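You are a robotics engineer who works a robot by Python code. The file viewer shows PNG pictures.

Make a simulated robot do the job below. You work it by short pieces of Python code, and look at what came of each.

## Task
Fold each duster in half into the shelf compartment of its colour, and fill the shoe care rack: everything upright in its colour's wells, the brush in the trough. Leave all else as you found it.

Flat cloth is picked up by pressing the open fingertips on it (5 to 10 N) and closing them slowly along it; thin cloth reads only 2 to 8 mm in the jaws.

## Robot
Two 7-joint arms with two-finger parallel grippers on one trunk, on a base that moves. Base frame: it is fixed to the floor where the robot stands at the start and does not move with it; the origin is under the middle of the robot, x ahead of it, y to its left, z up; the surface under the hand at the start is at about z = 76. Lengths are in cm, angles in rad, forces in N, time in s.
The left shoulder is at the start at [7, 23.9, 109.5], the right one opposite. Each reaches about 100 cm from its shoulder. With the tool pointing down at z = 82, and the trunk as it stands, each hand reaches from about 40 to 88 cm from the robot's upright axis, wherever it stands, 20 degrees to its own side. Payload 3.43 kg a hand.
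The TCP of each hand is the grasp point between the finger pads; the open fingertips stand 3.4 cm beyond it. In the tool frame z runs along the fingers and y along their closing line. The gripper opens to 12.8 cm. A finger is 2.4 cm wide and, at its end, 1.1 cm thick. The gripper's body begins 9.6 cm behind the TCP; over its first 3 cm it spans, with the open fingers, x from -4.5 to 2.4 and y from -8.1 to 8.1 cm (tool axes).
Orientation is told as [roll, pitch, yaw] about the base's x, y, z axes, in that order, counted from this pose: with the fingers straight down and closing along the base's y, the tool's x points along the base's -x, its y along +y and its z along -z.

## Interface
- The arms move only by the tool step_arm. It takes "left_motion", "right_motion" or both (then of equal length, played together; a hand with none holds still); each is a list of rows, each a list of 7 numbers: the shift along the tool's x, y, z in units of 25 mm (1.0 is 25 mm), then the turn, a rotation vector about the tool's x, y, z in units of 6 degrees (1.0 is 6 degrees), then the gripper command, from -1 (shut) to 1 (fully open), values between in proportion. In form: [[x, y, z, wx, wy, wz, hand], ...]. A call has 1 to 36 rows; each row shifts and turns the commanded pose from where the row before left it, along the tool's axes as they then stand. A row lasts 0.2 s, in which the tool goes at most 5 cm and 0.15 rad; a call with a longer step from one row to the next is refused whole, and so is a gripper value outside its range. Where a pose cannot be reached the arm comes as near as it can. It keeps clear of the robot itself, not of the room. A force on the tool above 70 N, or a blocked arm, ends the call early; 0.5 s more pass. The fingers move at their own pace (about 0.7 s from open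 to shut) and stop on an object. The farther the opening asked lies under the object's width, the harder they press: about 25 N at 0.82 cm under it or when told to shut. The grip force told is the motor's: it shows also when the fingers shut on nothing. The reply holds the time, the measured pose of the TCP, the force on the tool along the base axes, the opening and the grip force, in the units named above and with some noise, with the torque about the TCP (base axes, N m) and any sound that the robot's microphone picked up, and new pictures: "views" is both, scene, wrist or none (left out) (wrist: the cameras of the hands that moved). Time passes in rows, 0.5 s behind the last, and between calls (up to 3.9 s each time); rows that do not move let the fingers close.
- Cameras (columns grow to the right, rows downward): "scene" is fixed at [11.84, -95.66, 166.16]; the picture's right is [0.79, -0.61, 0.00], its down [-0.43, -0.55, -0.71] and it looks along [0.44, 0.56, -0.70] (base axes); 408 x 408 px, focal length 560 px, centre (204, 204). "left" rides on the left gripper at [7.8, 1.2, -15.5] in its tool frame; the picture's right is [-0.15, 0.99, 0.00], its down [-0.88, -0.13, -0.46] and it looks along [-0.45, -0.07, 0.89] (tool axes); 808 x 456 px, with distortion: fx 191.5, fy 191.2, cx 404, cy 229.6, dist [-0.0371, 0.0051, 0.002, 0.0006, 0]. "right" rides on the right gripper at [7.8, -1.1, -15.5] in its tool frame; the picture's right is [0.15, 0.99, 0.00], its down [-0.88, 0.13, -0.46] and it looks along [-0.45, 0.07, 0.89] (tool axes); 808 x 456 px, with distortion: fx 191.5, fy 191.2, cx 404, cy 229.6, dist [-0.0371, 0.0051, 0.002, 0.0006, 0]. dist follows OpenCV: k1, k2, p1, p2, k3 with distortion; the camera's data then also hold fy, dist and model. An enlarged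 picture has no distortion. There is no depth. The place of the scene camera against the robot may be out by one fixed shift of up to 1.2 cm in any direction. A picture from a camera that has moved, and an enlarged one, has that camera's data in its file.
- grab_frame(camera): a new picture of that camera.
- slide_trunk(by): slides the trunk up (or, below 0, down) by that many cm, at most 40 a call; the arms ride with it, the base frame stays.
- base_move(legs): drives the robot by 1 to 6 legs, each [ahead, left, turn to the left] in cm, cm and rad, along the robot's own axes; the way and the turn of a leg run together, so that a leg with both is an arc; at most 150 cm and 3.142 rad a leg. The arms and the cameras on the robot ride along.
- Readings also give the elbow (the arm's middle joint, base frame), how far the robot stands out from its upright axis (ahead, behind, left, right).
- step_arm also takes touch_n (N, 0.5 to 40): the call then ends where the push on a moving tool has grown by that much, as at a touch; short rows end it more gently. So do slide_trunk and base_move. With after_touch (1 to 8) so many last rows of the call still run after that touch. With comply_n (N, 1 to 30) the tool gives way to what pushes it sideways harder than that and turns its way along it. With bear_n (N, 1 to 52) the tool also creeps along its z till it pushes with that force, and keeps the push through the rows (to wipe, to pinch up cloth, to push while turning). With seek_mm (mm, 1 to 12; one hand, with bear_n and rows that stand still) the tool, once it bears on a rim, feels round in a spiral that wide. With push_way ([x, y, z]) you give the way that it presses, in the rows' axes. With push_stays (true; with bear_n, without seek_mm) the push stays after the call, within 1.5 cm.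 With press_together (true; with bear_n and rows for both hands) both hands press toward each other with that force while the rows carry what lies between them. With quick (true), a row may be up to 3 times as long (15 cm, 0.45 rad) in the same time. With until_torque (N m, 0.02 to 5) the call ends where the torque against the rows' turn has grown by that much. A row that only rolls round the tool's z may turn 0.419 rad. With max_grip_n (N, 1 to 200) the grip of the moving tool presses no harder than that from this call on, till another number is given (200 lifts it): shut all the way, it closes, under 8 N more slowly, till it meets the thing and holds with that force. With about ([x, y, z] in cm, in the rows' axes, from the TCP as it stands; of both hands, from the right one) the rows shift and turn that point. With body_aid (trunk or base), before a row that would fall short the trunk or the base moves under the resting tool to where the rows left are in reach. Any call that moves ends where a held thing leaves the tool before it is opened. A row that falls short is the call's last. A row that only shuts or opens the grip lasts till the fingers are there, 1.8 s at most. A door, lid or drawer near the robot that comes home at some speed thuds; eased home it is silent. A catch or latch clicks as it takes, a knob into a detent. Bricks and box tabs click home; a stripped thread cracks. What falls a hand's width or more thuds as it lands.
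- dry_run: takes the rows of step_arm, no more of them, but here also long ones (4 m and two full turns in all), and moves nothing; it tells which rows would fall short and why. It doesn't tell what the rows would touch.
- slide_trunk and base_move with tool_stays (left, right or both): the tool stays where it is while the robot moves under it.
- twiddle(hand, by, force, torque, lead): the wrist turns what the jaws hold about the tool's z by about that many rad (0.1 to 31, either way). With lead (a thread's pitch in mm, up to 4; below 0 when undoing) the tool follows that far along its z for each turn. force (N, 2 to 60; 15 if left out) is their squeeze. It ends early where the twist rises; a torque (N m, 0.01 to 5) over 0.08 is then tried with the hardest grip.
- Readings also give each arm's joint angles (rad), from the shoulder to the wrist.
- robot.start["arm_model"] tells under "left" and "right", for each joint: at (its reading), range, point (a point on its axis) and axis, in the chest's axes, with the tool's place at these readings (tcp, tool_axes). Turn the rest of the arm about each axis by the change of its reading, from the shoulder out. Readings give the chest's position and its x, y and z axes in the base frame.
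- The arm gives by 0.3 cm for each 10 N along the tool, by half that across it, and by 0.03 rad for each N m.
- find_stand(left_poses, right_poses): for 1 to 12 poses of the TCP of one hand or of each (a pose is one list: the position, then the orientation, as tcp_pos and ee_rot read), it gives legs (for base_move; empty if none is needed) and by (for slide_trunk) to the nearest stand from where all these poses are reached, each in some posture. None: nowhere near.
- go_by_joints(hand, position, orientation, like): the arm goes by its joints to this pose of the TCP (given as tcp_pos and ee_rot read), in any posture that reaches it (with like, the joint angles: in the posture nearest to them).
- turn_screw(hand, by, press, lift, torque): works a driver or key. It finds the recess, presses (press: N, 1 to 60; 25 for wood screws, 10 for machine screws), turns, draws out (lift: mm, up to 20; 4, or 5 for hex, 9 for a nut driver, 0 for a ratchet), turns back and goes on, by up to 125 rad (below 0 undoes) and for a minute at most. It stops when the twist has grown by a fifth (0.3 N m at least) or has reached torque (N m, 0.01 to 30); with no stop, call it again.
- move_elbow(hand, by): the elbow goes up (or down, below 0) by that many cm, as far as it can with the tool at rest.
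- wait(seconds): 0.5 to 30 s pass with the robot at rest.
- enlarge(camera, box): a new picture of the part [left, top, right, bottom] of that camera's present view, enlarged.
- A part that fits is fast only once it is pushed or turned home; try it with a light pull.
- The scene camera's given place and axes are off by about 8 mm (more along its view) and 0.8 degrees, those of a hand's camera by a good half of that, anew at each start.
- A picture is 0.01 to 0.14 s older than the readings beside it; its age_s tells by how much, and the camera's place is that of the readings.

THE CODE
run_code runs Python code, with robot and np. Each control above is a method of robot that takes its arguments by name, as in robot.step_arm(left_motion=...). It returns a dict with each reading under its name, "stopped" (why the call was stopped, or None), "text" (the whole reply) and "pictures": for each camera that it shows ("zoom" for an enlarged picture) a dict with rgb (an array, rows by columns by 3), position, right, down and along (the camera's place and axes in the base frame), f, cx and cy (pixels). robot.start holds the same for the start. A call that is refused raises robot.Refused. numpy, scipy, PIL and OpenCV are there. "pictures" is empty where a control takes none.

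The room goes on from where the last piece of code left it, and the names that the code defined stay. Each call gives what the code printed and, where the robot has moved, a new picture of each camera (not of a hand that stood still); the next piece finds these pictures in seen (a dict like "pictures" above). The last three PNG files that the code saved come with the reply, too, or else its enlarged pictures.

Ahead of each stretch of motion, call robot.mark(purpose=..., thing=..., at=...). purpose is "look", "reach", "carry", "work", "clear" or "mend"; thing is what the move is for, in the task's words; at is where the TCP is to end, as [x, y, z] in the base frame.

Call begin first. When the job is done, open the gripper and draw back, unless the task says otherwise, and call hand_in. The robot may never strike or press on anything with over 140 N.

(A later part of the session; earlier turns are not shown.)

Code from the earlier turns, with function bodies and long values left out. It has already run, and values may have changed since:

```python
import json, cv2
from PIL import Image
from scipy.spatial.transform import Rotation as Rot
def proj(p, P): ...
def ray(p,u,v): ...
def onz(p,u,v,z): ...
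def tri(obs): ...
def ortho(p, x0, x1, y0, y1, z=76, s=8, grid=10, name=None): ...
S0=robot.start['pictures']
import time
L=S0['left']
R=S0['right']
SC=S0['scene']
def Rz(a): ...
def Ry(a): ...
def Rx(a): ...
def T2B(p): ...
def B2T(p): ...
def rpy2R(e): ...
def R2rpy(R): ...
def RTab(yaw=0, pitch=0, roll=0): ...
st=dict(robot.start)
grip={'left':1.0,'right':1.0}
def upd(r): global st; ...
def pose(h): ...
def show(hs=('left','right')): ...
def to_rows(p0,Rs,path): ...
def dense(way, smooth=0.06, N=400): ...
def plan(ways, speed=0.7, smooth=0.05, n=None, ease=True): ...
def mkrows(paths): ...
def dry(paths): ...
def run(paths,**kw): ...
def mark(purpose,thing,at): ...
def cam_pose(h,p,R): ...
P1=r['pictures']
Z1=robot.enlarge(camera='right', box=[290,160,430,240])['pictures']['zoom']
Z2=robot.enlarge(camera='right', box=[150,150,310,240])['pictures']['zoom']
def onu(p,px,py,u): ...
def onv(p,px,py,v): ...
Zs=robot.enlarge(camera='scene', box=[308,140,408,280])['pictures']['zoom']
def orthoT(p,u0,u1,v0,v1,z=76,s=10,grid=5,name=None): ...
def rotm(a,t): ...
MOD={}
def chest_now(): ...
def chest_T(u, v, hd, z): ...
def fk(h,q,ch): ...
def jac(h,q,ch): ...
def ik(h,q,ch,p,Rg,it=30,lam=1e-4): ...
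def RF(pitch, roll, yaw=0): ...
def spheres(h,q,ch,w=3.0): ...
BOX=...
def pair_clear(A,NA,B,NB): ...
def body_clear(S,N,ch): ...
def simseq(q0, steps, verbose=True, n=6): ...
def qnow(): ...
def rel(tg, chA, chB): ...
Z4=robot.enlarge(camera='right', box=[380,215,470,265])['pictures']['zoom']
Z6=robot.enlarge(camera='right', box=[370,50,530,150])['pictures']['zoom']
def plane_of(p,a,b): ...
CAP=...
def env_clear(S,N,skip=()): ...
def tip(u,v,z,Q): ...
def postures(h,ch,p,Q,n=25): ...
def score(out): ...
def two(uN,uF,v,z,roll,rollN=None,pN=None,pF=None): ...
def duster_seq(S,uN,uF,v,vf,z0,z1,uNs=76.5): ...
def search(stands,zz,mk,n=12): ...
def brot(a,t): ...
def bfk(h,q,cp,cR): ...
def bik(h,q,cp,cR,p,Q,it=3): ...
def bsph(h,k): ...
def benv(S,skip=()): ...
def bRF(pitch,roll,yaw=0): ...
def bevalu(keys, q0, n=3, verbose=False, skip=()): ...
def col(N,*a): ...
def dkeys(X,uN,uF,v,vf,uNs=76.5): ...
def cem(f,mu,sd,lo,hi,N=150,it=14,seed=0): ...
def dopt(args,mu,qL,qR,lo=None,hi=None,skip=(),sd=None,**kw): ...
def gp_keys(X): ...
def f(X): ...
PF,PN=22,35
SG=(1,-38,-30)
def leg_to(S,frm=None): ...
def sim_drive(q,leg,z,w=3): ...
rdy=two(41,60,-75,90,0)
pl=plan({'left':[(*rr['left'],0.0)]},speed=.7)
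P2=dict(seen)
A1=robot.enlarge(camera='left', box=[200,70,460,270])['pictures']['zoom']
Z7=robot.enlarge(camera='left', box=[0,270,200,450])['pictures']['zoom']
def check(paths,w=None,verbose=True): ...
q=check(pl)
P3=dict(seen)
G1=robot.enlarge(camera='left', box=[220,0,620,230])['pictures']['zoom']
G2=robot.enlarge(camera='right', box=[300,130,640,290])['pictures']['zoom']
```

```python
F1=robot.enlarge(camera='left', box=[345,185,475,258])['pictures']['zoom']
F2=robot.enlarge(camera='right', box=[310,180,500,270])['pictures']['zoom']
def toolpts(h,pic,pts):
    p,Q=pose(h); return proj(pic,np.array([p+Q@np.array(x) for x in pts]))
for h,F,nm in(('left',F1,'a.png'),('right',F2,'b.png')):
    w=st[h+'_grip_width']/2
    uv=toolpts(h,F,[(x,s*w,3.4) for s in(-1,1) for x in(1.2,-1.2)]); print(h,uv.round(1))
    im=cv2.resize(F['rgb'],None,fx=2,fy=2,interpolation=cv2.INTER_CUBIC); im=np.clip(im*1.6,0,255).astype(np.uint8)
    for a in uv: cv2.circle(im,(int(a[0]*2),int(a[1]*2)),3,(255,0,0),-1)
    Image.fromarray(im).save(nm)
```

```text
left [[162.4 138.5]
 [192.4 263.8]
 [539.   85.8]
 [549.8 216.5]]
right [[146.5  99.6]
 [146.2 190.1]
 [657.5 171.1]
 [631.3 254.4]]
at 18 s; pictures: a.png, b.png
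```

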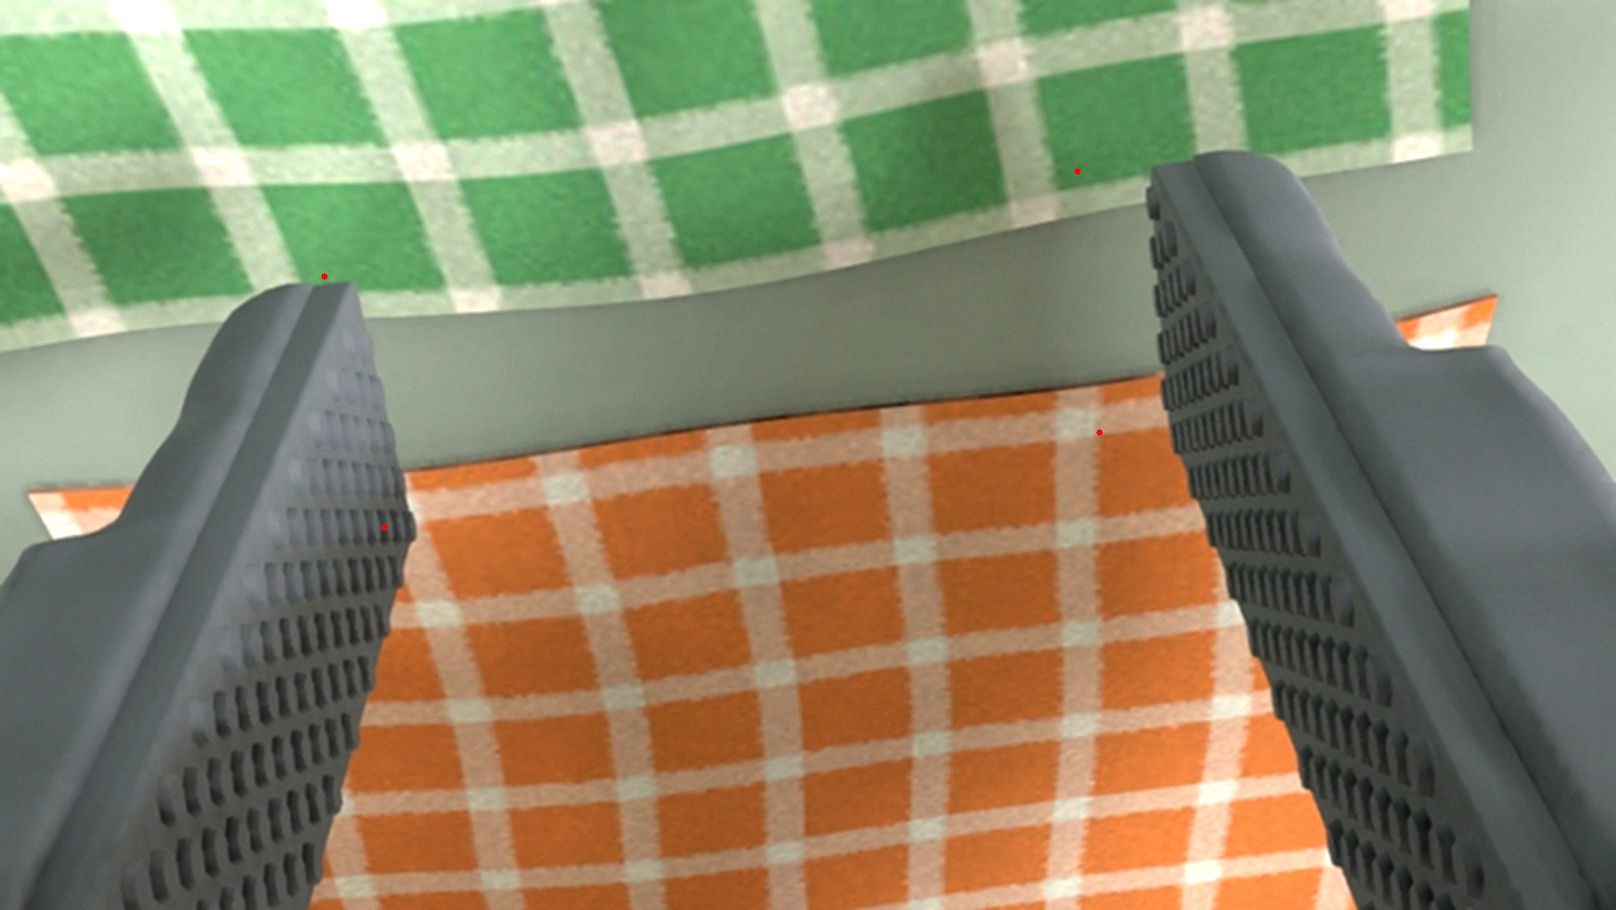

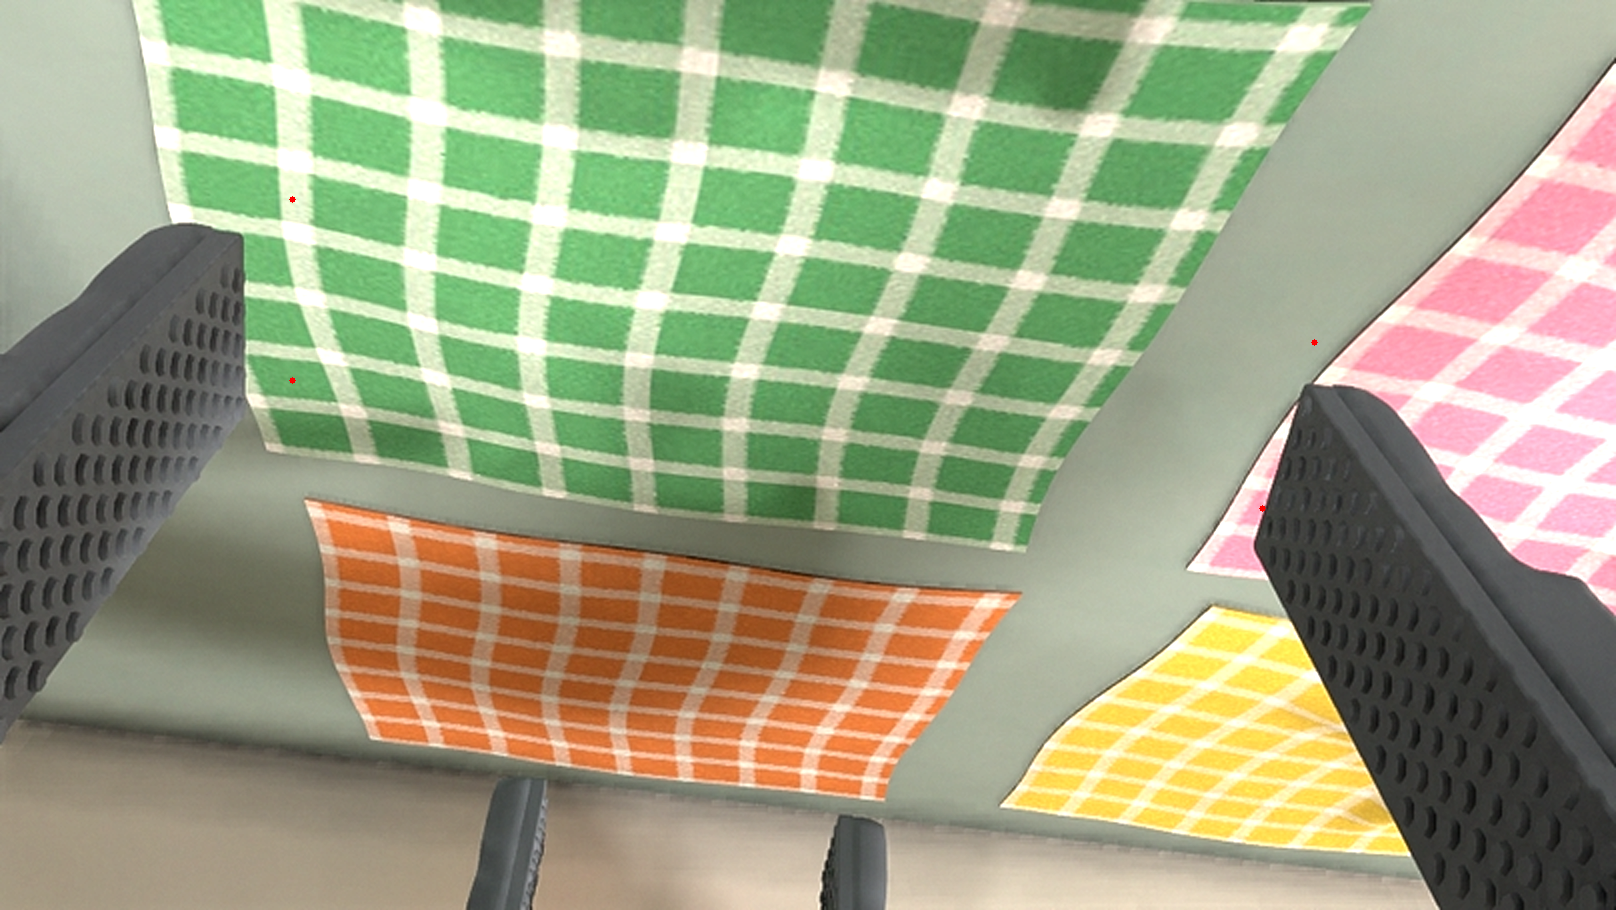

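```python
print(np.abs(Z1['along']-P1['right']['along']).max(),np.abs(F1['along']-P3['left']['along']).max())
from scipy.optimize import least_squares
def camR(p): return Rot.from_matrix(np.array([p['right'],p['down'],p['along']]).T).as_matrix()
def corr(p,c):
    Rc=camR(p); q=dict(p); q['position']=p['position']+Rc@c[:3]; Rn=Rc@Rot.from_rotvec(c[3:6]).as_matrix(); q['right'],q['down'],q['along']=Rn.T; return q
views=[('left',S0['left']),('right',S0['right']),('scene',P1['scene']),('right',P1['right']),('left',P2['left']),('left',G1),('right',G2),('left',A1),('right',Z6),('right',F2)]
s=12;U0,U1,V0,V1=42,104,-96,-30
ors=[cv2.GaussianBlur(orthoT(p,U0,U1,V0,V1,z=76.3,s=s,grid=0)[...,2].astype(np.float32),(0,0),1.5) for _,p in views]
OBS=[];PTS=[]
cand=[(u,v,ref) for ref,us,vs in[(6,(50,56,62,68),(-68,-74,-80,-86)),(6,(50,56,62,67),(-50,-56)),(3,(78,84,90,96),(-68,-74,-80,-86)),(3,(80,88,95),(-51,-55)),(1,(50,55),(-38,-44))] for u in us for v in vs]
for u,v,ref in cand:
    r0=int((U1-u)*s);c0=int((V1-v)*s);hw=30;m=17; T=ors[ref][r0-hw:r0+hw,c0-hw:c0+hw]; ob=[]
    for i,o in enumerate(ors):
        W=o[r0-hw-m:r0+hw+m,c0-hw-m:c0+hw+m]
        if W.shape!=(2*(hw+m),)*2 or W.min()<3: continue
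        M=cv2.matchTemplate(W,T,cv2.TM_CCOEFF_NORMED); _,mx,_,(a,b)=cv2.minMaxLoc(M)
        if mx<.8 or a in(0,2*m) or b in(0,2*m): continue
        da=.5*(M[b,a-1]-M[b,a+1])/(M[b,a-1]-2*M[b,a]+M[b,a+1]); db=.5*(M[b-1,a]-M[b+1,a])/(M[b-1,a]-2*M[b,a]+M[b+1,a])
        ob.append((views[i][0],views[i][1],proj(views[i][1],T2B([U1-(r0+b+db-m)/s,V1-(c0+a+da-m)/s,76.3]))))
    if len(ob)>=3: OBS.append(ob);PTS.append((T2B([u,v,76.3]),True))
print(len(OBS),sum(map(len,OBS)))
def addpt(ob):
    OBS.append([(c,p,np.array(uv,float)) for c,p,uv in ob]); PTS.append((tri([(p,*uv) for c,p,uv in ob])[0],False))
addpt([('right',Z1,(591,192)),('scene',Zs,(183,110))]); addpt([('right',Z1,(650,358)),('left',Z7,(318,279))]); addpt([('right',Z1,(658,181)),('left',Z7,(491,132)),('left',L,(72,408))])
addpt([('right',Z1,(428,340)),('left',Z7,(116,279))]); addpt([('right',Z1,(273,164)),('scene',Zs,(381,305))])
addpt([('left',A1,(672,15)),('left',L,(472,37)),('scene',SC,(46,160)),('right',P2['right'],(537,191))])
addpt([('left',P2['left'],(429,272)),('scene',SC,(247,96)),('right',P1['right'],(580,153.5)),('right',P2['right'],(355,252))])
pl_,Ql=pose('left');pr_,Qr=pose('right');wl=st['left_grip_width']/2;wr=st['right_grip_width']/2
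FO=[('left',F1,pl_,Ql,wl,1,-1,(354,283)),('left',F1,pl_,Ql,wl,-1,-1,(411,535)),('left',F1,pl_,Ql,wl,1,1,(1152,167)),
    ('right',F2,pr_,Qr,wr,1,-1,(241,233)),('right',F2,pr_,Qr,wr,-1,-1,(245,405)),('right',F2,pr_,Qr,wr,1,1,(1308,385)),('right',F2,pr_,Qr,wr,-1,1,(1258,547)),
    ('right',F2,pl_,Ql,wl,1,-1,(542,779)),('right',F2,pl_,Ql,wl,1,1,(843,816))]
CI={'left':0,'right':1,'scene':2}
def resid(x):
    C=x[:18].reshape(3,6);fo=x[18:21];Pn=x[21:].reshape(-1,3); r=[(C[:2,:3]/.3).ravel(),(C[:2,3:]/.006).ravel(),C[2,:3]/.8,C[2,3:]/.01,fo/.1]; cache={}
    def cp(c,p):
        if id(p) not in cache: cache[id(p)]=corr(p,C[CI[c]])
        return cache[id(p)]
    for ob,X,(X0,flat) in zip(OBS,Pn,PTS):
        for c,p,uv in ob:
            D=np.linalg.norm(X-p['position']); r.append((proj(cp(c,p),X)-uv)/(p['f']*np.hypot(.12/D,.002)+.3))
        if flat: r.append([(X[2]-76.3)/.6])
    for c,p,pp,Q,w,sx,sy,uv in FO:
        X=pp+Q@np.array([sx*(1.2+fo[0]),sy*(w+.08+fo[1]),3.4+fo[2]]); r.append((proj(cp(c,p),X)-np.array(uv)/2)/(p['f']*.002))
    return np.concatenate([np.ravel(a) for a in r])
t0=time.time(); x0=np.r_[np.zeros(21),np.ravel([p[0] for p in PTS])]
sol=least_squares(resid,x0,loss='soft_l1',max_nfev=8,x_scale=np.r_[np.tile([1,1,1,.02,.02,.02],3),np.ones(len(x0)-18)])
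CAL=sol.x[:18].reshape(3,6); print(CAL.round(4),sol.x[18:21].round(2),np.sqrt(np.mean(resid(x0)**2)),np.sqrt(np.mean(sol.fun**2)),time.time()-t0)
Pn=B2T(sol.x[21:].reshape(-1,3)); print(Pn[:-7,2].round(1)); print(Pn[-7:].round(1)); print(sol.fun[-18:].round(1))
```

```text
0.0 0.0
45 232
[[-3.693e-01  1.318e-01  3.616e-01 -7.000e-04 -6.000e-03  1.700e-03]
 [ 1.148e-01 -1.644e-01  2.290e-01 -4.000e-04 -3.000e-04 -1.000e-03]
 [ 4.620e-02  7.410e-02 -1.290e-02 -3.100e-03  2.300e-03 -2.000e-04]] [-0.08  0.01 -0.2 ] 2.956454350805417 1.5927324409342813 17.823352098464966
[76.3 76.3 76.3 76.3 76.3 76.3 76.3 76.3 76.3 76.3 76.3 76.3 76.3 76.3
 76.3 76.3 76.3 76.3 76.3 76.4 76.3 76.3 76.3 76.3 76.3 76.3 76.3 76.3
 76.3 76.3 76.3 76.3 76.3 76.3 76.3 76.3 76.3 76.3 76.3 76.3 76.3 76.3
 76.4 76.3 76.3]
[[ 71.9 -48.2 112.8]
 [103.  -48.7 112. ]
 [103.2 -49.6  98.6]
 [103.4 -65.  112.1]
 [ 71.8 -62.3 112.7]
 [ 43.7  20.3  76.7]
 [102.3  20.6  76.3]]
[ 2.2 -1.9  2.1 -4.4  1.5 -1.3  7.7 -4.5  6.7 -4.6  4.3 -5.8  4.2 -7.2
  5.  -1.7  2.5 -2.3]
at 18 s; pictures: none, as the robot has not moved
```

```python
def gn(resid,x0,it=5,eps=1e-4):
    x=x0.copy()
    for k in range(it):
        r=resid(x); J=np.stack([(resid(x+eps*e)-r)/eps for e in np.eye(len(x))],1); w=1/np.sqrt(1+(r/2.5)**2) if k>1 else np.ones(len(r))
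        x=x-np.linalg.lstsq(J*w[:,None],r*w,rcond=None)[0]
    return x,resid(x)
x,rf=gn(resid,x0); CAL=x[:18].reshape(3,6); print(CAL.round(4),x[18:21].round(2),np.sqrt(np.mean(rf**2)))
Pn=B2T(x[21:].reshape(-1,3)); print(Pn[:-7,2].round(1)); print(Pn[-7:].round(1)); print(rf[-18:].round(1))
def K(c,p): return corr(p,CAL[CI[c]])
orthoT(K('left',G1),42,78,-96,-30,z=76.3,s=16,name='a.png');orthoT(K('right',G2),42,78,-96,-30,z=76.3,s=16,name='b.png');
```

```text
[[-3.177e-01  2.300e-03  4.605e-01 -1.000e-04 -5.900e-03  4.200e-03]
 [ 3.108e-01 -4.614e-01  2.867e-01 -1.700e-03  1.500e-03 -2.200e-03]
 [ 3.831e-01  3.147e-01  3.000e-03 -4.900e-03  1.700e-03  4.000e-03]] [-0.04  0.06 -0.1 ] 0.5891966514076916
[76.2 76.2 76.1 76.2 76.2 76.1 76.1 76.1 76.2 76.1 76.1 76.2 76.1 76.1
 76.1 76.2 76.2 76.2 76.2 76.1 76.1 76.1 76.2 76.2 76.1 76.1 76.1 76.2
 76.1 76.1 76.7 76.1 76.2 76.2 76.6 76.2 76.1 76.1 76.1 76.1 76.1 76.2
 76.2 76.2 76.1]
[[ 72.8 -48.2 111.8]
 [102.  -48.1 112. ]
 [102.2 -49.2  98.7]
 [102.2 -64.1 112.1]
 [ 72.7 -62.5 111.8]
 [ 43.8  20.1  76.2]
 [102.6  20.4  75.6]]
[-0.9  0.  -0.3 -0.9  1.2 -0.2  0.5  0.2 -0.2  1.5 -0.3 -0.6 -0.8 -0.8
  0.6  0.4 -0.4  0. ]
at 18 s; pictures: a.png, b.png
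```

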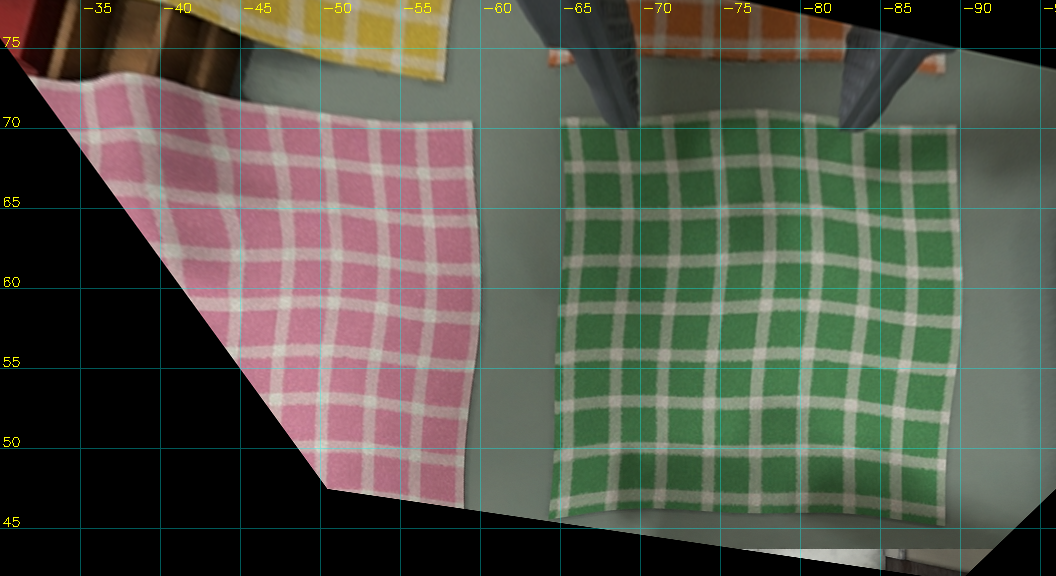

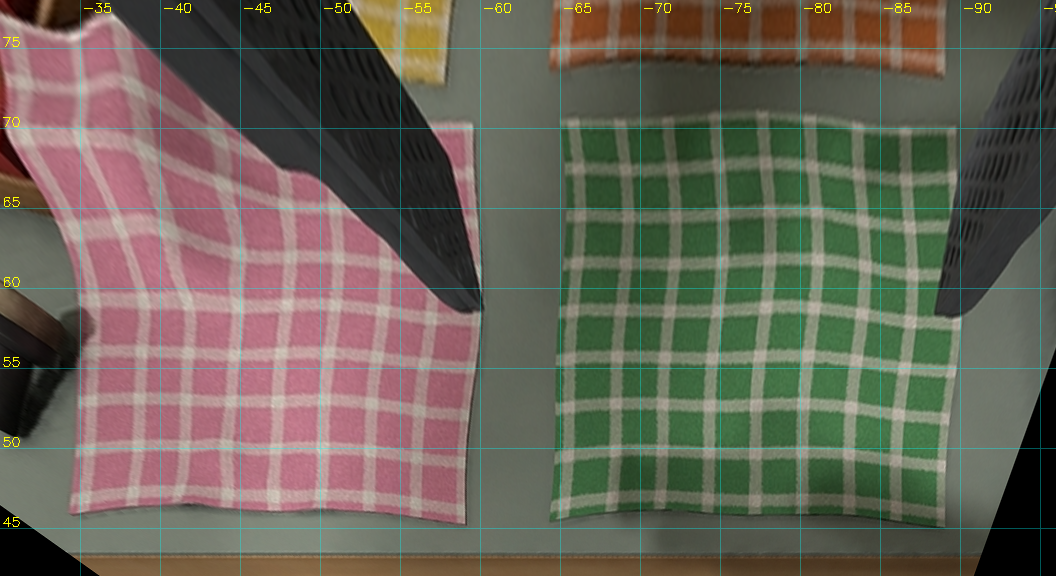

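```python
for nm,p,a,b_ in [('div1 front',Z1,223,166),('div1 back',Z1,428,340),('div2 front',Z2,603,187),('div3 front',Z2,339,167),('div3 back',Z2,699,321),('right front',Z2,97,146),('right back',Z2,522,303)]:
    print(nm,B2T(onz(K('right',p),a,b_,111.9)).round(1), onu(K('right',p),a,b_,72.7 if 'front' in nm else 102.3).round(1))
print('right wall',B2T(onz(K('left',P3['left']),33,81,76)).round(1),B2T(onz(K('right',P3['right']),146,117,76)).round(1),B2T(onz(K('right',R),106,295,76)).round(1))
def W(tg,g): return {h:(*tg[h],g) for h in tg}
def seqw(*ws): return {h:[w[h] for w in ws] for h in ws[0]}
def tips(h): p,Q=pose(h); return B2T(p+3.4*Q[:,2])
def pair(N,F,rN=0,rF=0,g=-1,yaw=0): return {'left':(*tip(*F,RF(PF,rF,yaw)),g),'right':(*tip(*N,RF(PN,rN,yaw)),g)}
pl=plan(seqw(pair((48.5,-77,81),(67.3,-77.4,81),g=0),pair((49.8,-77,77.2),(68.6,-77.4,76.95),g=0)),speed=.5)
check(pl); dry(pl)
mark('reach','green duster',pl['right'][-1][0])
run(pl); show(); print(tips('left'),tips('right'))
```

```text
div1 front [ 73.  -65.  111.9] [ 72.7 -64.8 112. ]
div1 back [102.9 -64.4 111.9] [102.3 -64.2 112. ]
div2 front [ 73.  -81.9 111.9] [ 72.7 -81.6 112. ]
div3 front [ 73.3 -99.  111.9] [ 72.7 -98.2 112.1]
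div3 back [103.8 -98.7 111.9] [102.3 -97.6 112.2]
right front [  73.1 -115.2  111.9] [  72.7 -114.5  112.1]
right back [ 103.4 -116.4  111.9] [ 102.3 -115.2  112.2]
right wall [  43.7 -114.6   76. ] [  43.8 -114.5   76. ] [ 102.5 -115.4   76. ]
rows 9 env (6.7, 'upper-rwall', 'right', 0) pair (4.6, 'cam/body', 4) lim 0.17 err 0.0001 {'l': [50.0, -46.0, 111.0], 'r': [12.0, -99.0, 112.0]}
every row is in reach
t 21.4 stopped: None base [-5.55, -37.5, -0.701] chest z 126.96
  left T [ 67.61 -77.3   80.22] rpy [ -0.1 -22.1   0.1] F [-1.   0.2  0.5] w 6.39 gf 0.0 elb [ 51. -45. 111.] q [ 1.19 -0.04 -1.57  0.82  0.88 -1.29  1.53]
  right T [ 47.96 -77.1   80.12] rpy [ -0.2 -34.8   0. ] F [ 0.5 -0.1  0.6] w 6.4 gf 0.0 elb [ 12. -99. 112.] q [ 1.16  0.65 -1.81  1.92  0.48 -0.92  1.15]
[ 68.88775296 -77.30876273  77.06889163] [ 49.8996581  -77.11281189  77.32931937]
at 21 s; pictures: scene, right, left
```

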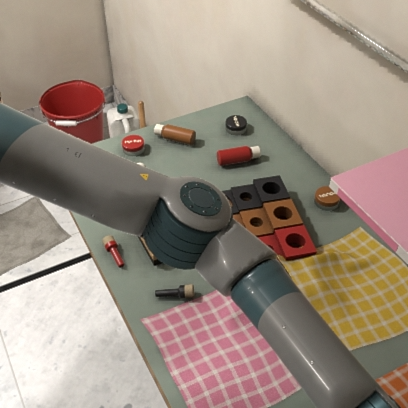

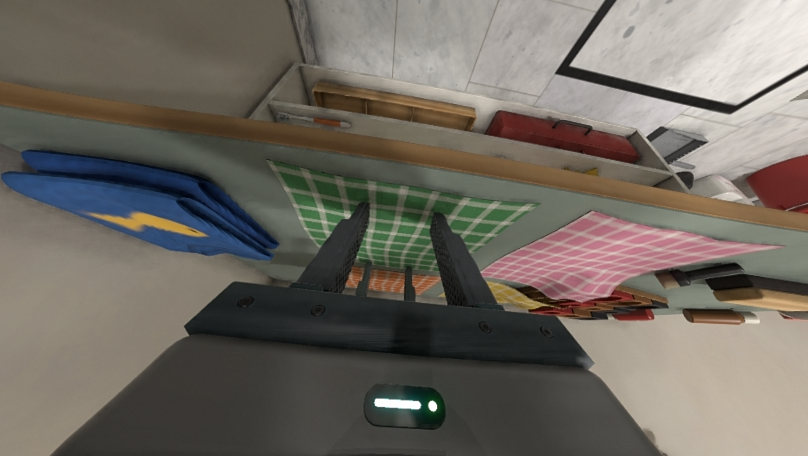

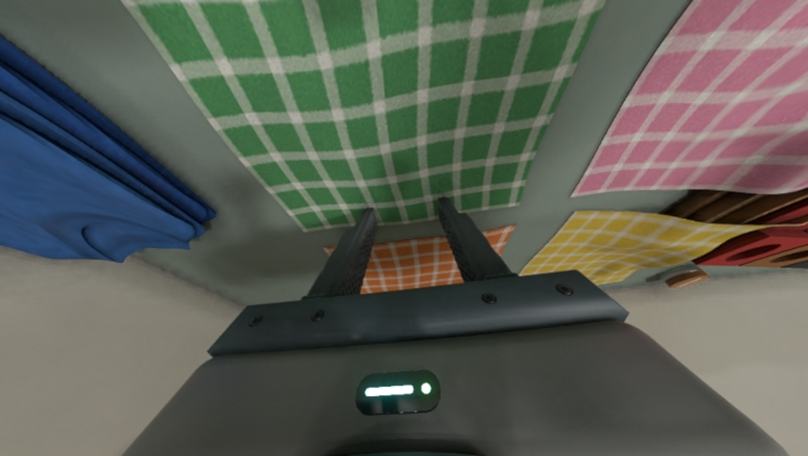

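```python
BOX['rwall']=([-200,-140,0],[200,-114.3,300])
def pinch(hs,g0=0.,n0=5,n1=10,bear=7,way=None):
    rows=[[0,0,0,0,0,0,float(g0)]]*n0+[[0,0,0,0,0,0,float(g)] for g in np.linspace(g0,-1,n1+1)[1:]]+[[0,0,0,0,0,0,-1.]]*2
    kw={h+'_motion':rows for h in hs}
    if way is not None: kw['push_way']=way
    r=upd(robot.step_arm(bear_n=bear,**kw))
    for h in hs: grip[h]=-1.
    return r
mark('work','green duster',pose('right')[0])
r=pinch(('left','right'),way=[0.477,0,0.879]); show(); print(r['text'][:600]); print(tips('left'),tips('right'))
robot.enlarge(camera='left', box=[270,60,550,280]); robot.enlarge(camera='right', box=[260,140,560,300]);
```

```text
t 32.0 stopped: None base [-5.55, -37.5, -0.701] chest z 126.89
  left T [ 67.48 -77.25  79.58] rpy [ -0.1 -22.1   0.4] F [-1.   3.1  6.6] w 0.69 gf 4.1 elb [ 50. -45. 111.] q [ 1.18 -0.06 -1.56  0.79  0.87 -1.28  1.52]
  right T [ 47.93 -76.96  79.52] rpy [ -0.1 -35.6   0.4] F [ 0.3 -0.4  6.9] w 1.23 gf 22.6 elb [ 11. -99. 111.] q [ 1.14  0.64 -1.8   1.9   0.46 -0.9   1.15]
t: 32.0
left_tcp_pos: [53.04, -87.79, 79.58]
left_ee_rot: [-0.001, -0.386, -0.167]
left_contact_force: [-0.5, 3.2, 6.6]
left_mean force: [-0.31, 1.75, 6.85]
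left_ft_torque: [0.08, 0.0, 0.03]
left_grip_width: 0.69
left_gripper_force: 4.1
left_joint angles: [1.185, -0.056, -1.564, 0.792, 0.869, -1.283, 1.524]
left_elbow: [41.39, -53.37, 110.92]
right_tcp_pos: [33.84, -84.11, 79.52]
right_ee_rot: [-0.002, -0.622, -0.167]
right_contact_force: [0.2, -0.4, 6.9]
right_mean force: [-0.9, 0.06, 6.5]
right_ft_torque: [-0.02, -0.03, -0.01]
right_grip_width: 1.23
right_gripper_force: 22.6
right_joint angl
[ 68.75881693 -77.23973076  76.43016538] [ 49.9124836  -76.94780265  76.75677534]
at 32 s; pictures: scene, right, left, 042_zoom.png, 043_zoom.png
```

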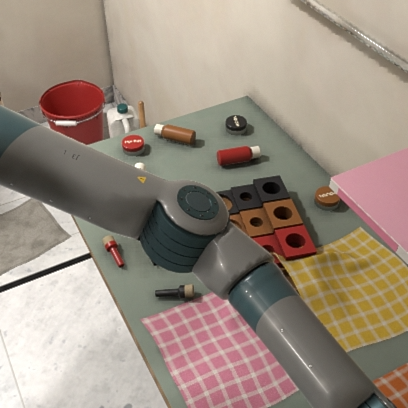

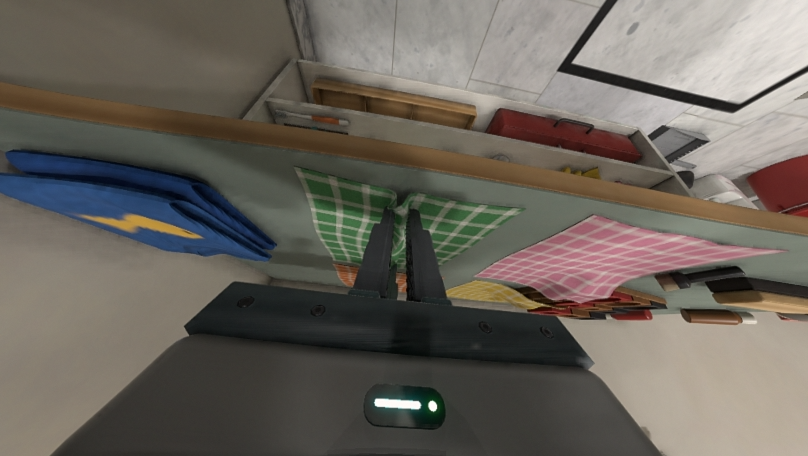

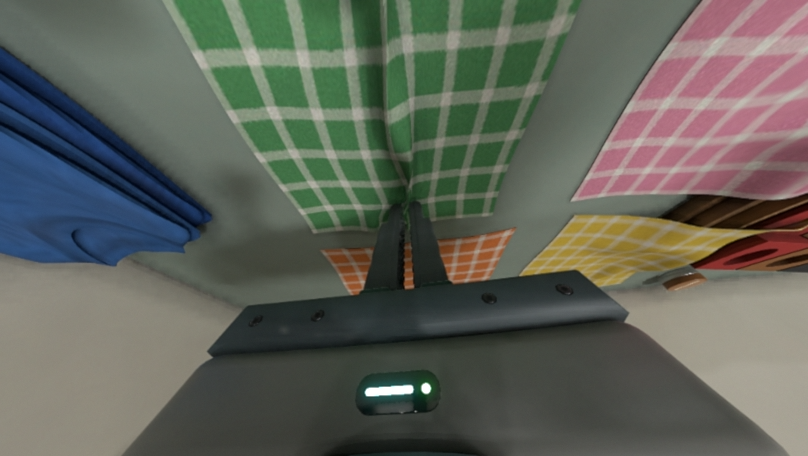

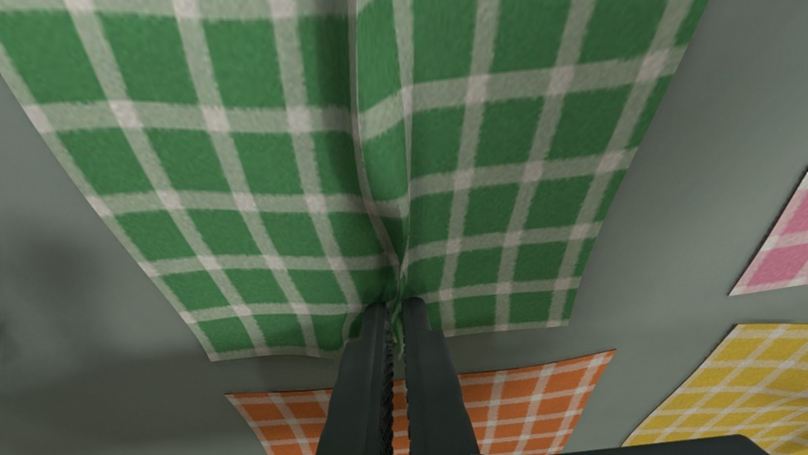

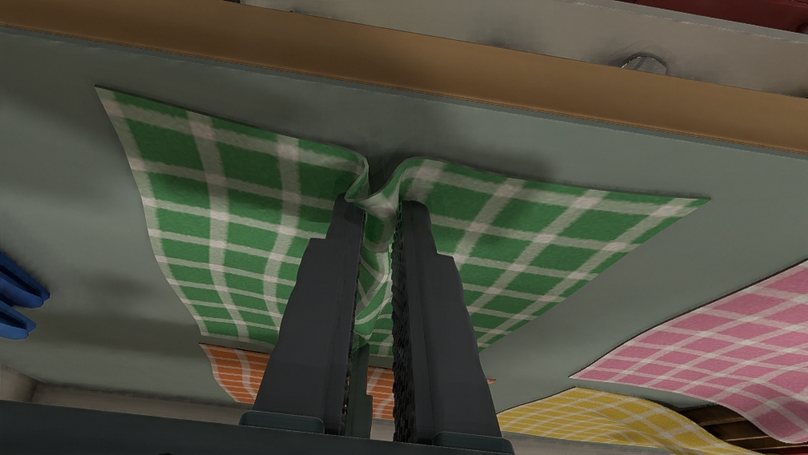

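```python
orthoT(K('left',seen['left']),42,78,-96,-56,z=76.2,s=14,name='a.png');orthoT(K('right',seen['right']),42,78,-96,-56,z=76.2,s=14,name='b.png');
pl=plan(seqw(pair((49.7,-77,83),(68.6,-77.3,82.7)),pair((48,-77,92.3),(66.9,-77.3,92),5,10)),speed=.35)
check(pl); 
mark('work','green duster',pl['right'][-1][0])
run(pl); show(); print(tips('left'),tips('right'))
```

```text
rows 11 env (6.6, 'body-shelf', 'left', 10) pair (4.7, 'cam/body', 0) lim 0.32 err 0.0002 {'l': [56.0, -39.0, 117.0], 'r': [12.0, -101.0, 121.0]}
t 34.7 stopped: None base [-5.55, -37.5, -0.701] chest z 126.98
  left T [ 65.62 -76.83  94.95] rpy [-10.7 -21.7   3.7] F [ 0.6  0.1 -0.2] w 0.24 gf 25.2 elb [ 57. -39. 117.] q [ 1.32  0.15 -1.44  1.32  0.9  -1.47  1.71]
  right T [ 46.17 -76.79  94.63] rpy [ -6.  -34.1   3.1] F [ 1.   0.9 -1.2] w 1.22 gf 21.8 elb [  12. -101.  121.] q [ 1.4   0.69 -1.75  2.19  0.7  -1.2   1.14]
[ 66.89299992 -77.38041053  91.84576287] [ 48.07766045 -77.03913046  91.82950872]
at 35 s; pictures: scene, right, left, a.png, b.png
```

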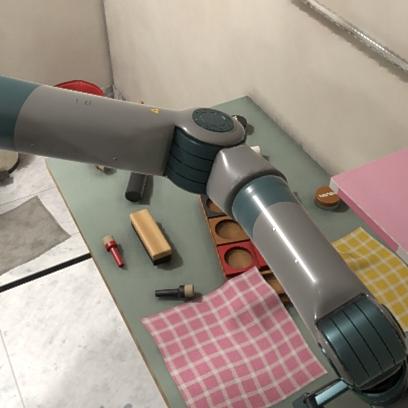

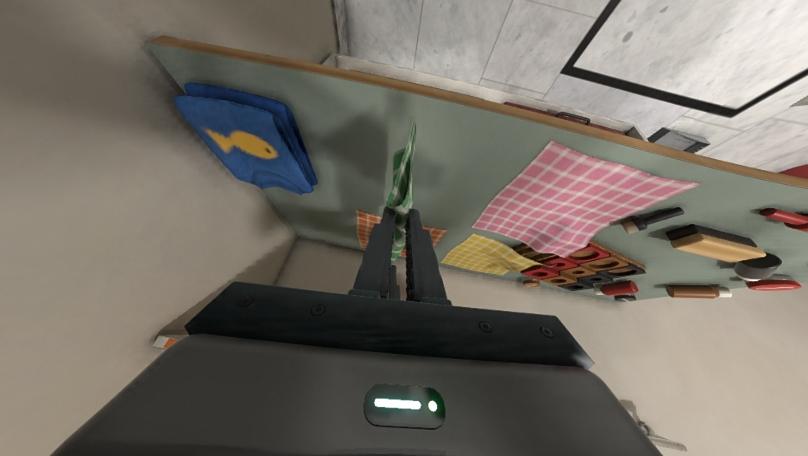

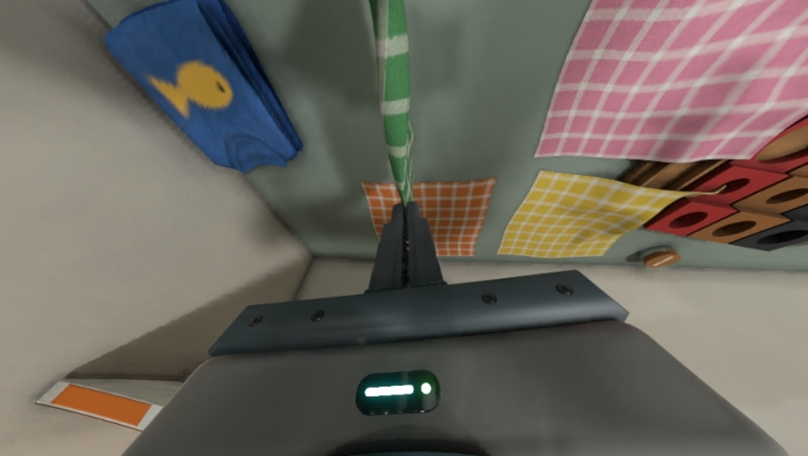

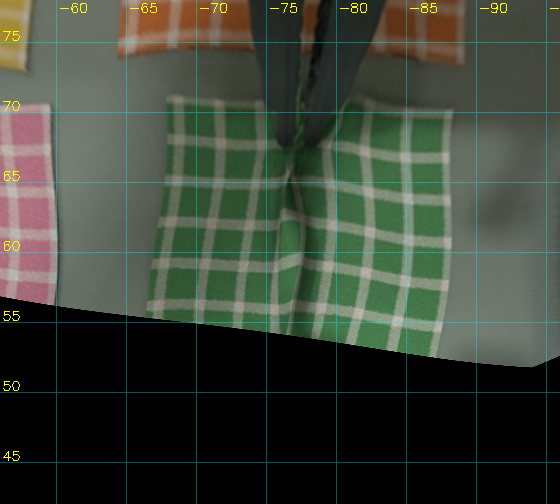

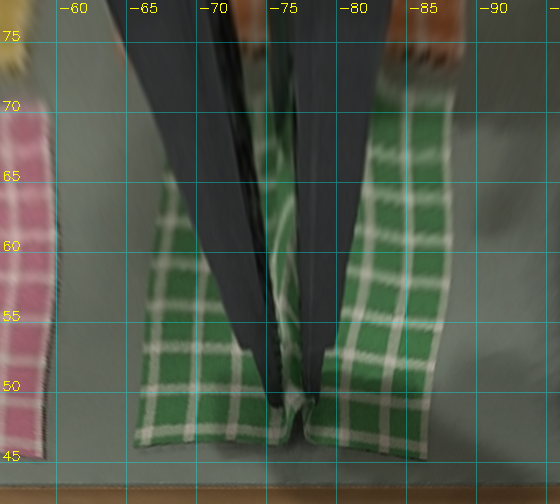

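```python
H1=robot.enlarge(camera='right', box=[310,110,500,270])['pictures']['zoom']
H2=robot.enlarge(camera='left', box=[250,0,550,230])['pictures']['zoom']
def sideT(p,v,u0,u1,z0,z1,s=20,name=None):
    us=u0+(np.arange(int((u1-u0)*s))+.5)/s; zs=z1-(np.arange(int((z1-z0)*s))+.5)/s; Zz,Uu=np.meshgrid(zs,us,indexing='ij')
    uv=np.nan_to_num(proj(p,T2B(np.stack([Uu,np.full_like(Uu,v),Zz],-1))),nan=-9).astype(np.float32)-.5
    im=cv2.remap(np.ascontiguousarray(p['rgb']),uv[...,0],uv[...,1],cv2.INTER_CUBIC)
    if name: Image.fromarray(im).save(name)
    return im
```

```text
at 37 s; pictures: 047_zoom.png, 048_zoom.png
```

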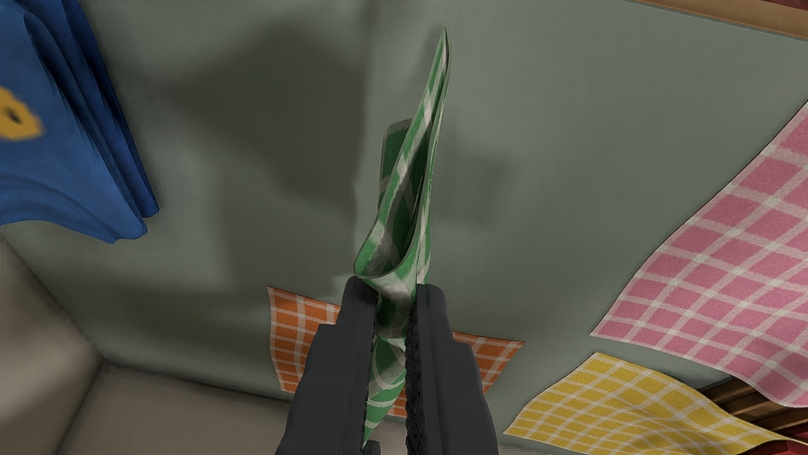

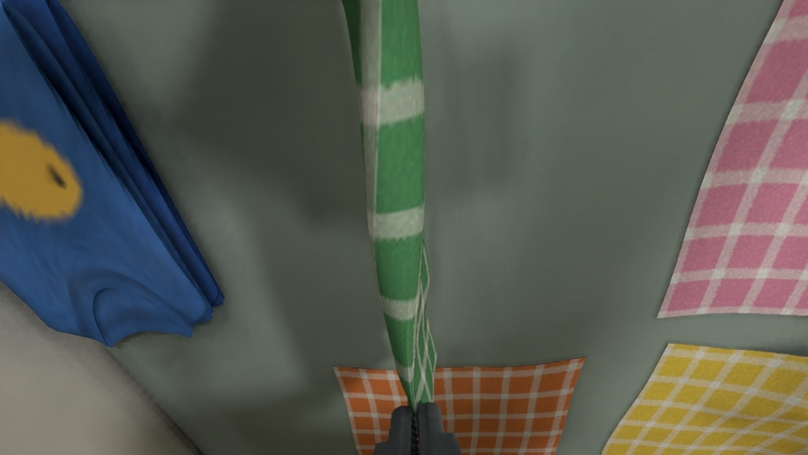

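```python
print('near corner',onu(K('right',H1),446,27,44.3),onu(K('right',H1),446,27,45.3),'far corner',onu(K('right',H1),388,125,69))
D=18.85
def pr(u,v,z,rN,rF,g=-1,dv=0,dz=0): return pair((u,v,z),(u+D,v+dv,z+dz),rN,rF,g)
pl=plan(seqw(pr(46.5,-78.5,108,14,40),pr(48,-80,125.2,22,62)),speed=.55)
check(pl); dry(pl)
mark('carry','green duster',pl['right'][-1][0])
run(pl); show(); print(tips('left'),tips('right'))
```

```text
near corner [ 44.3        -77.32071572  79.95103965] [ 45.3        -77.34932454  78.23096987] far corner [ 69.         -81.67918659  56.71673021]
rows 15 env (6.3, 'body-shelf', 'left', 1) pair (4.7, 'cam/body', 0) lim 0.20 err 0.0002 {'l': [61.0, -28.0, 121.0], 'r': [12.0, -99.0, 143.0]}
every row is in reach
t 40.8 stopped: None base [-5.55, -37.5, -0.701] chest z 127.02
  left T [ 65.7  -77.04 126.69] rpy [-64.  -10.2  19.6] F [-0.1  0.1 -0.1] w 0.24 gf 25.2 elb [ 61. -27. 122.] q [ 1.4   0.43 -1.04  1.8   0.82 -1.14  2.04]
  right T [ 46.13 -78.87 127.89] rpy [-26.6 -32.3  15. ] F [-0.1 -0.2  0.5] w 1.23 gf 21.9 elb [ 12. -98. 143.] q [ 2.01  0.63 -1.53  2.16  1.32 -1.57  0.88]
[ 66.97131655 -79.83211411 125.22305548] [ 48.08717031 -79.91873287 125.31876373]
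at 41 s; pictures: scene, right, left
```

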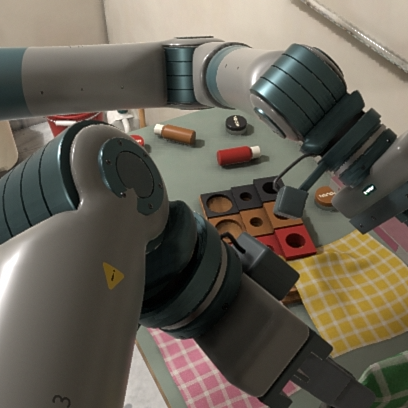

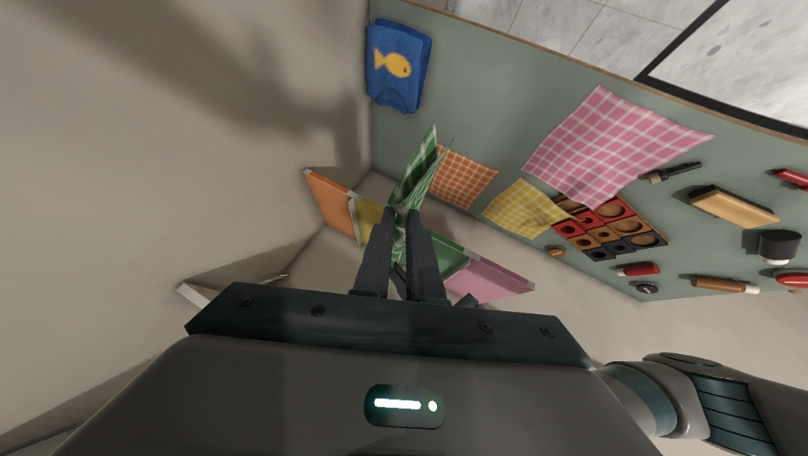

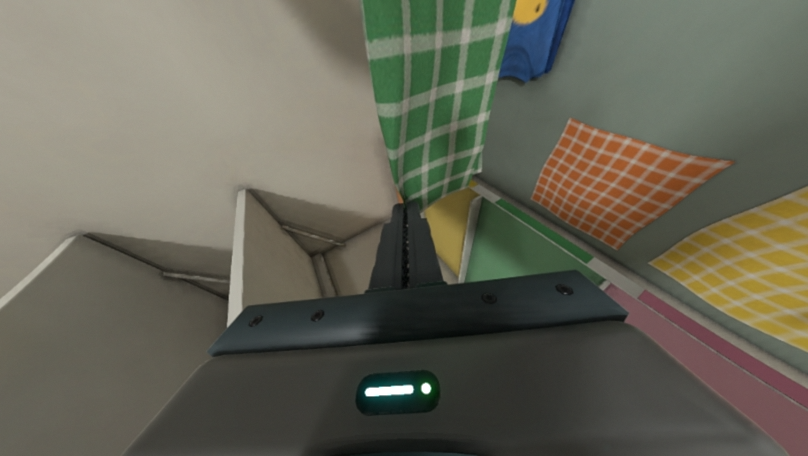

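```python
P4=dict(seen); Lk=K('left',P4['left'])
def overlay(c,pic,lines,name,scale=2):
    p=K(c,pic); im=cv2.resize(pic['rgb'],None,fx=scale,fy=scale,interpolation=cv2.INTER_CUBIC)
    for a,b_ in lines:
        uv=proj(p,T2B(np.linspace(a,b_,30)))*scale
        for x in uv:
            if np.all(np.isfinite(x)) and abs(x).max()<5000: cv2.circle(im,(int(x[0]),int(x[1])),1,(255,0,0),-1)
    Image.fromarray(im).save(name)
SH=[([72.7,-48.2,111.9],[72.7,-114.5,111.9]),([102.3,-48.2,111.9],[102.3,-114.5,111.9]),([72.7,-48.2,146.7],[72.7,-114.5,146.7])]+[([72.7,v,113.8],[102.3,v,113.8]) for v in(-64.8,-81.4,-98.0)]
overlay('left',P4['left'],SH,'a.png'); overlay('right',P4['right'],SH,'b.png')
for px in[(481,172),(490,120),(514,10),(372,100)]: print(onv(Lk,*px,-79.8).round(1))
for px in[(435,124),(454,138)]: print(onv(K('right',P4['right']),*px,-80).round(1),onu(K('right',P4['right']),*px,44.3).round(1))
```

```text
[ 66.5 -79.8 114.9]
[ 60.8 -79.8 114.9]
[ 53.6 -79.8 114.3]
[ 56.2 -79.8 126.1]
[ 39.3 -80.  121.8] [ 44.3 -81.8 113.8]
[ 50.5 -80.  105.4] [ 44.3 -79.  114.8]
at 41 s; pictures: a.png, b.png
```

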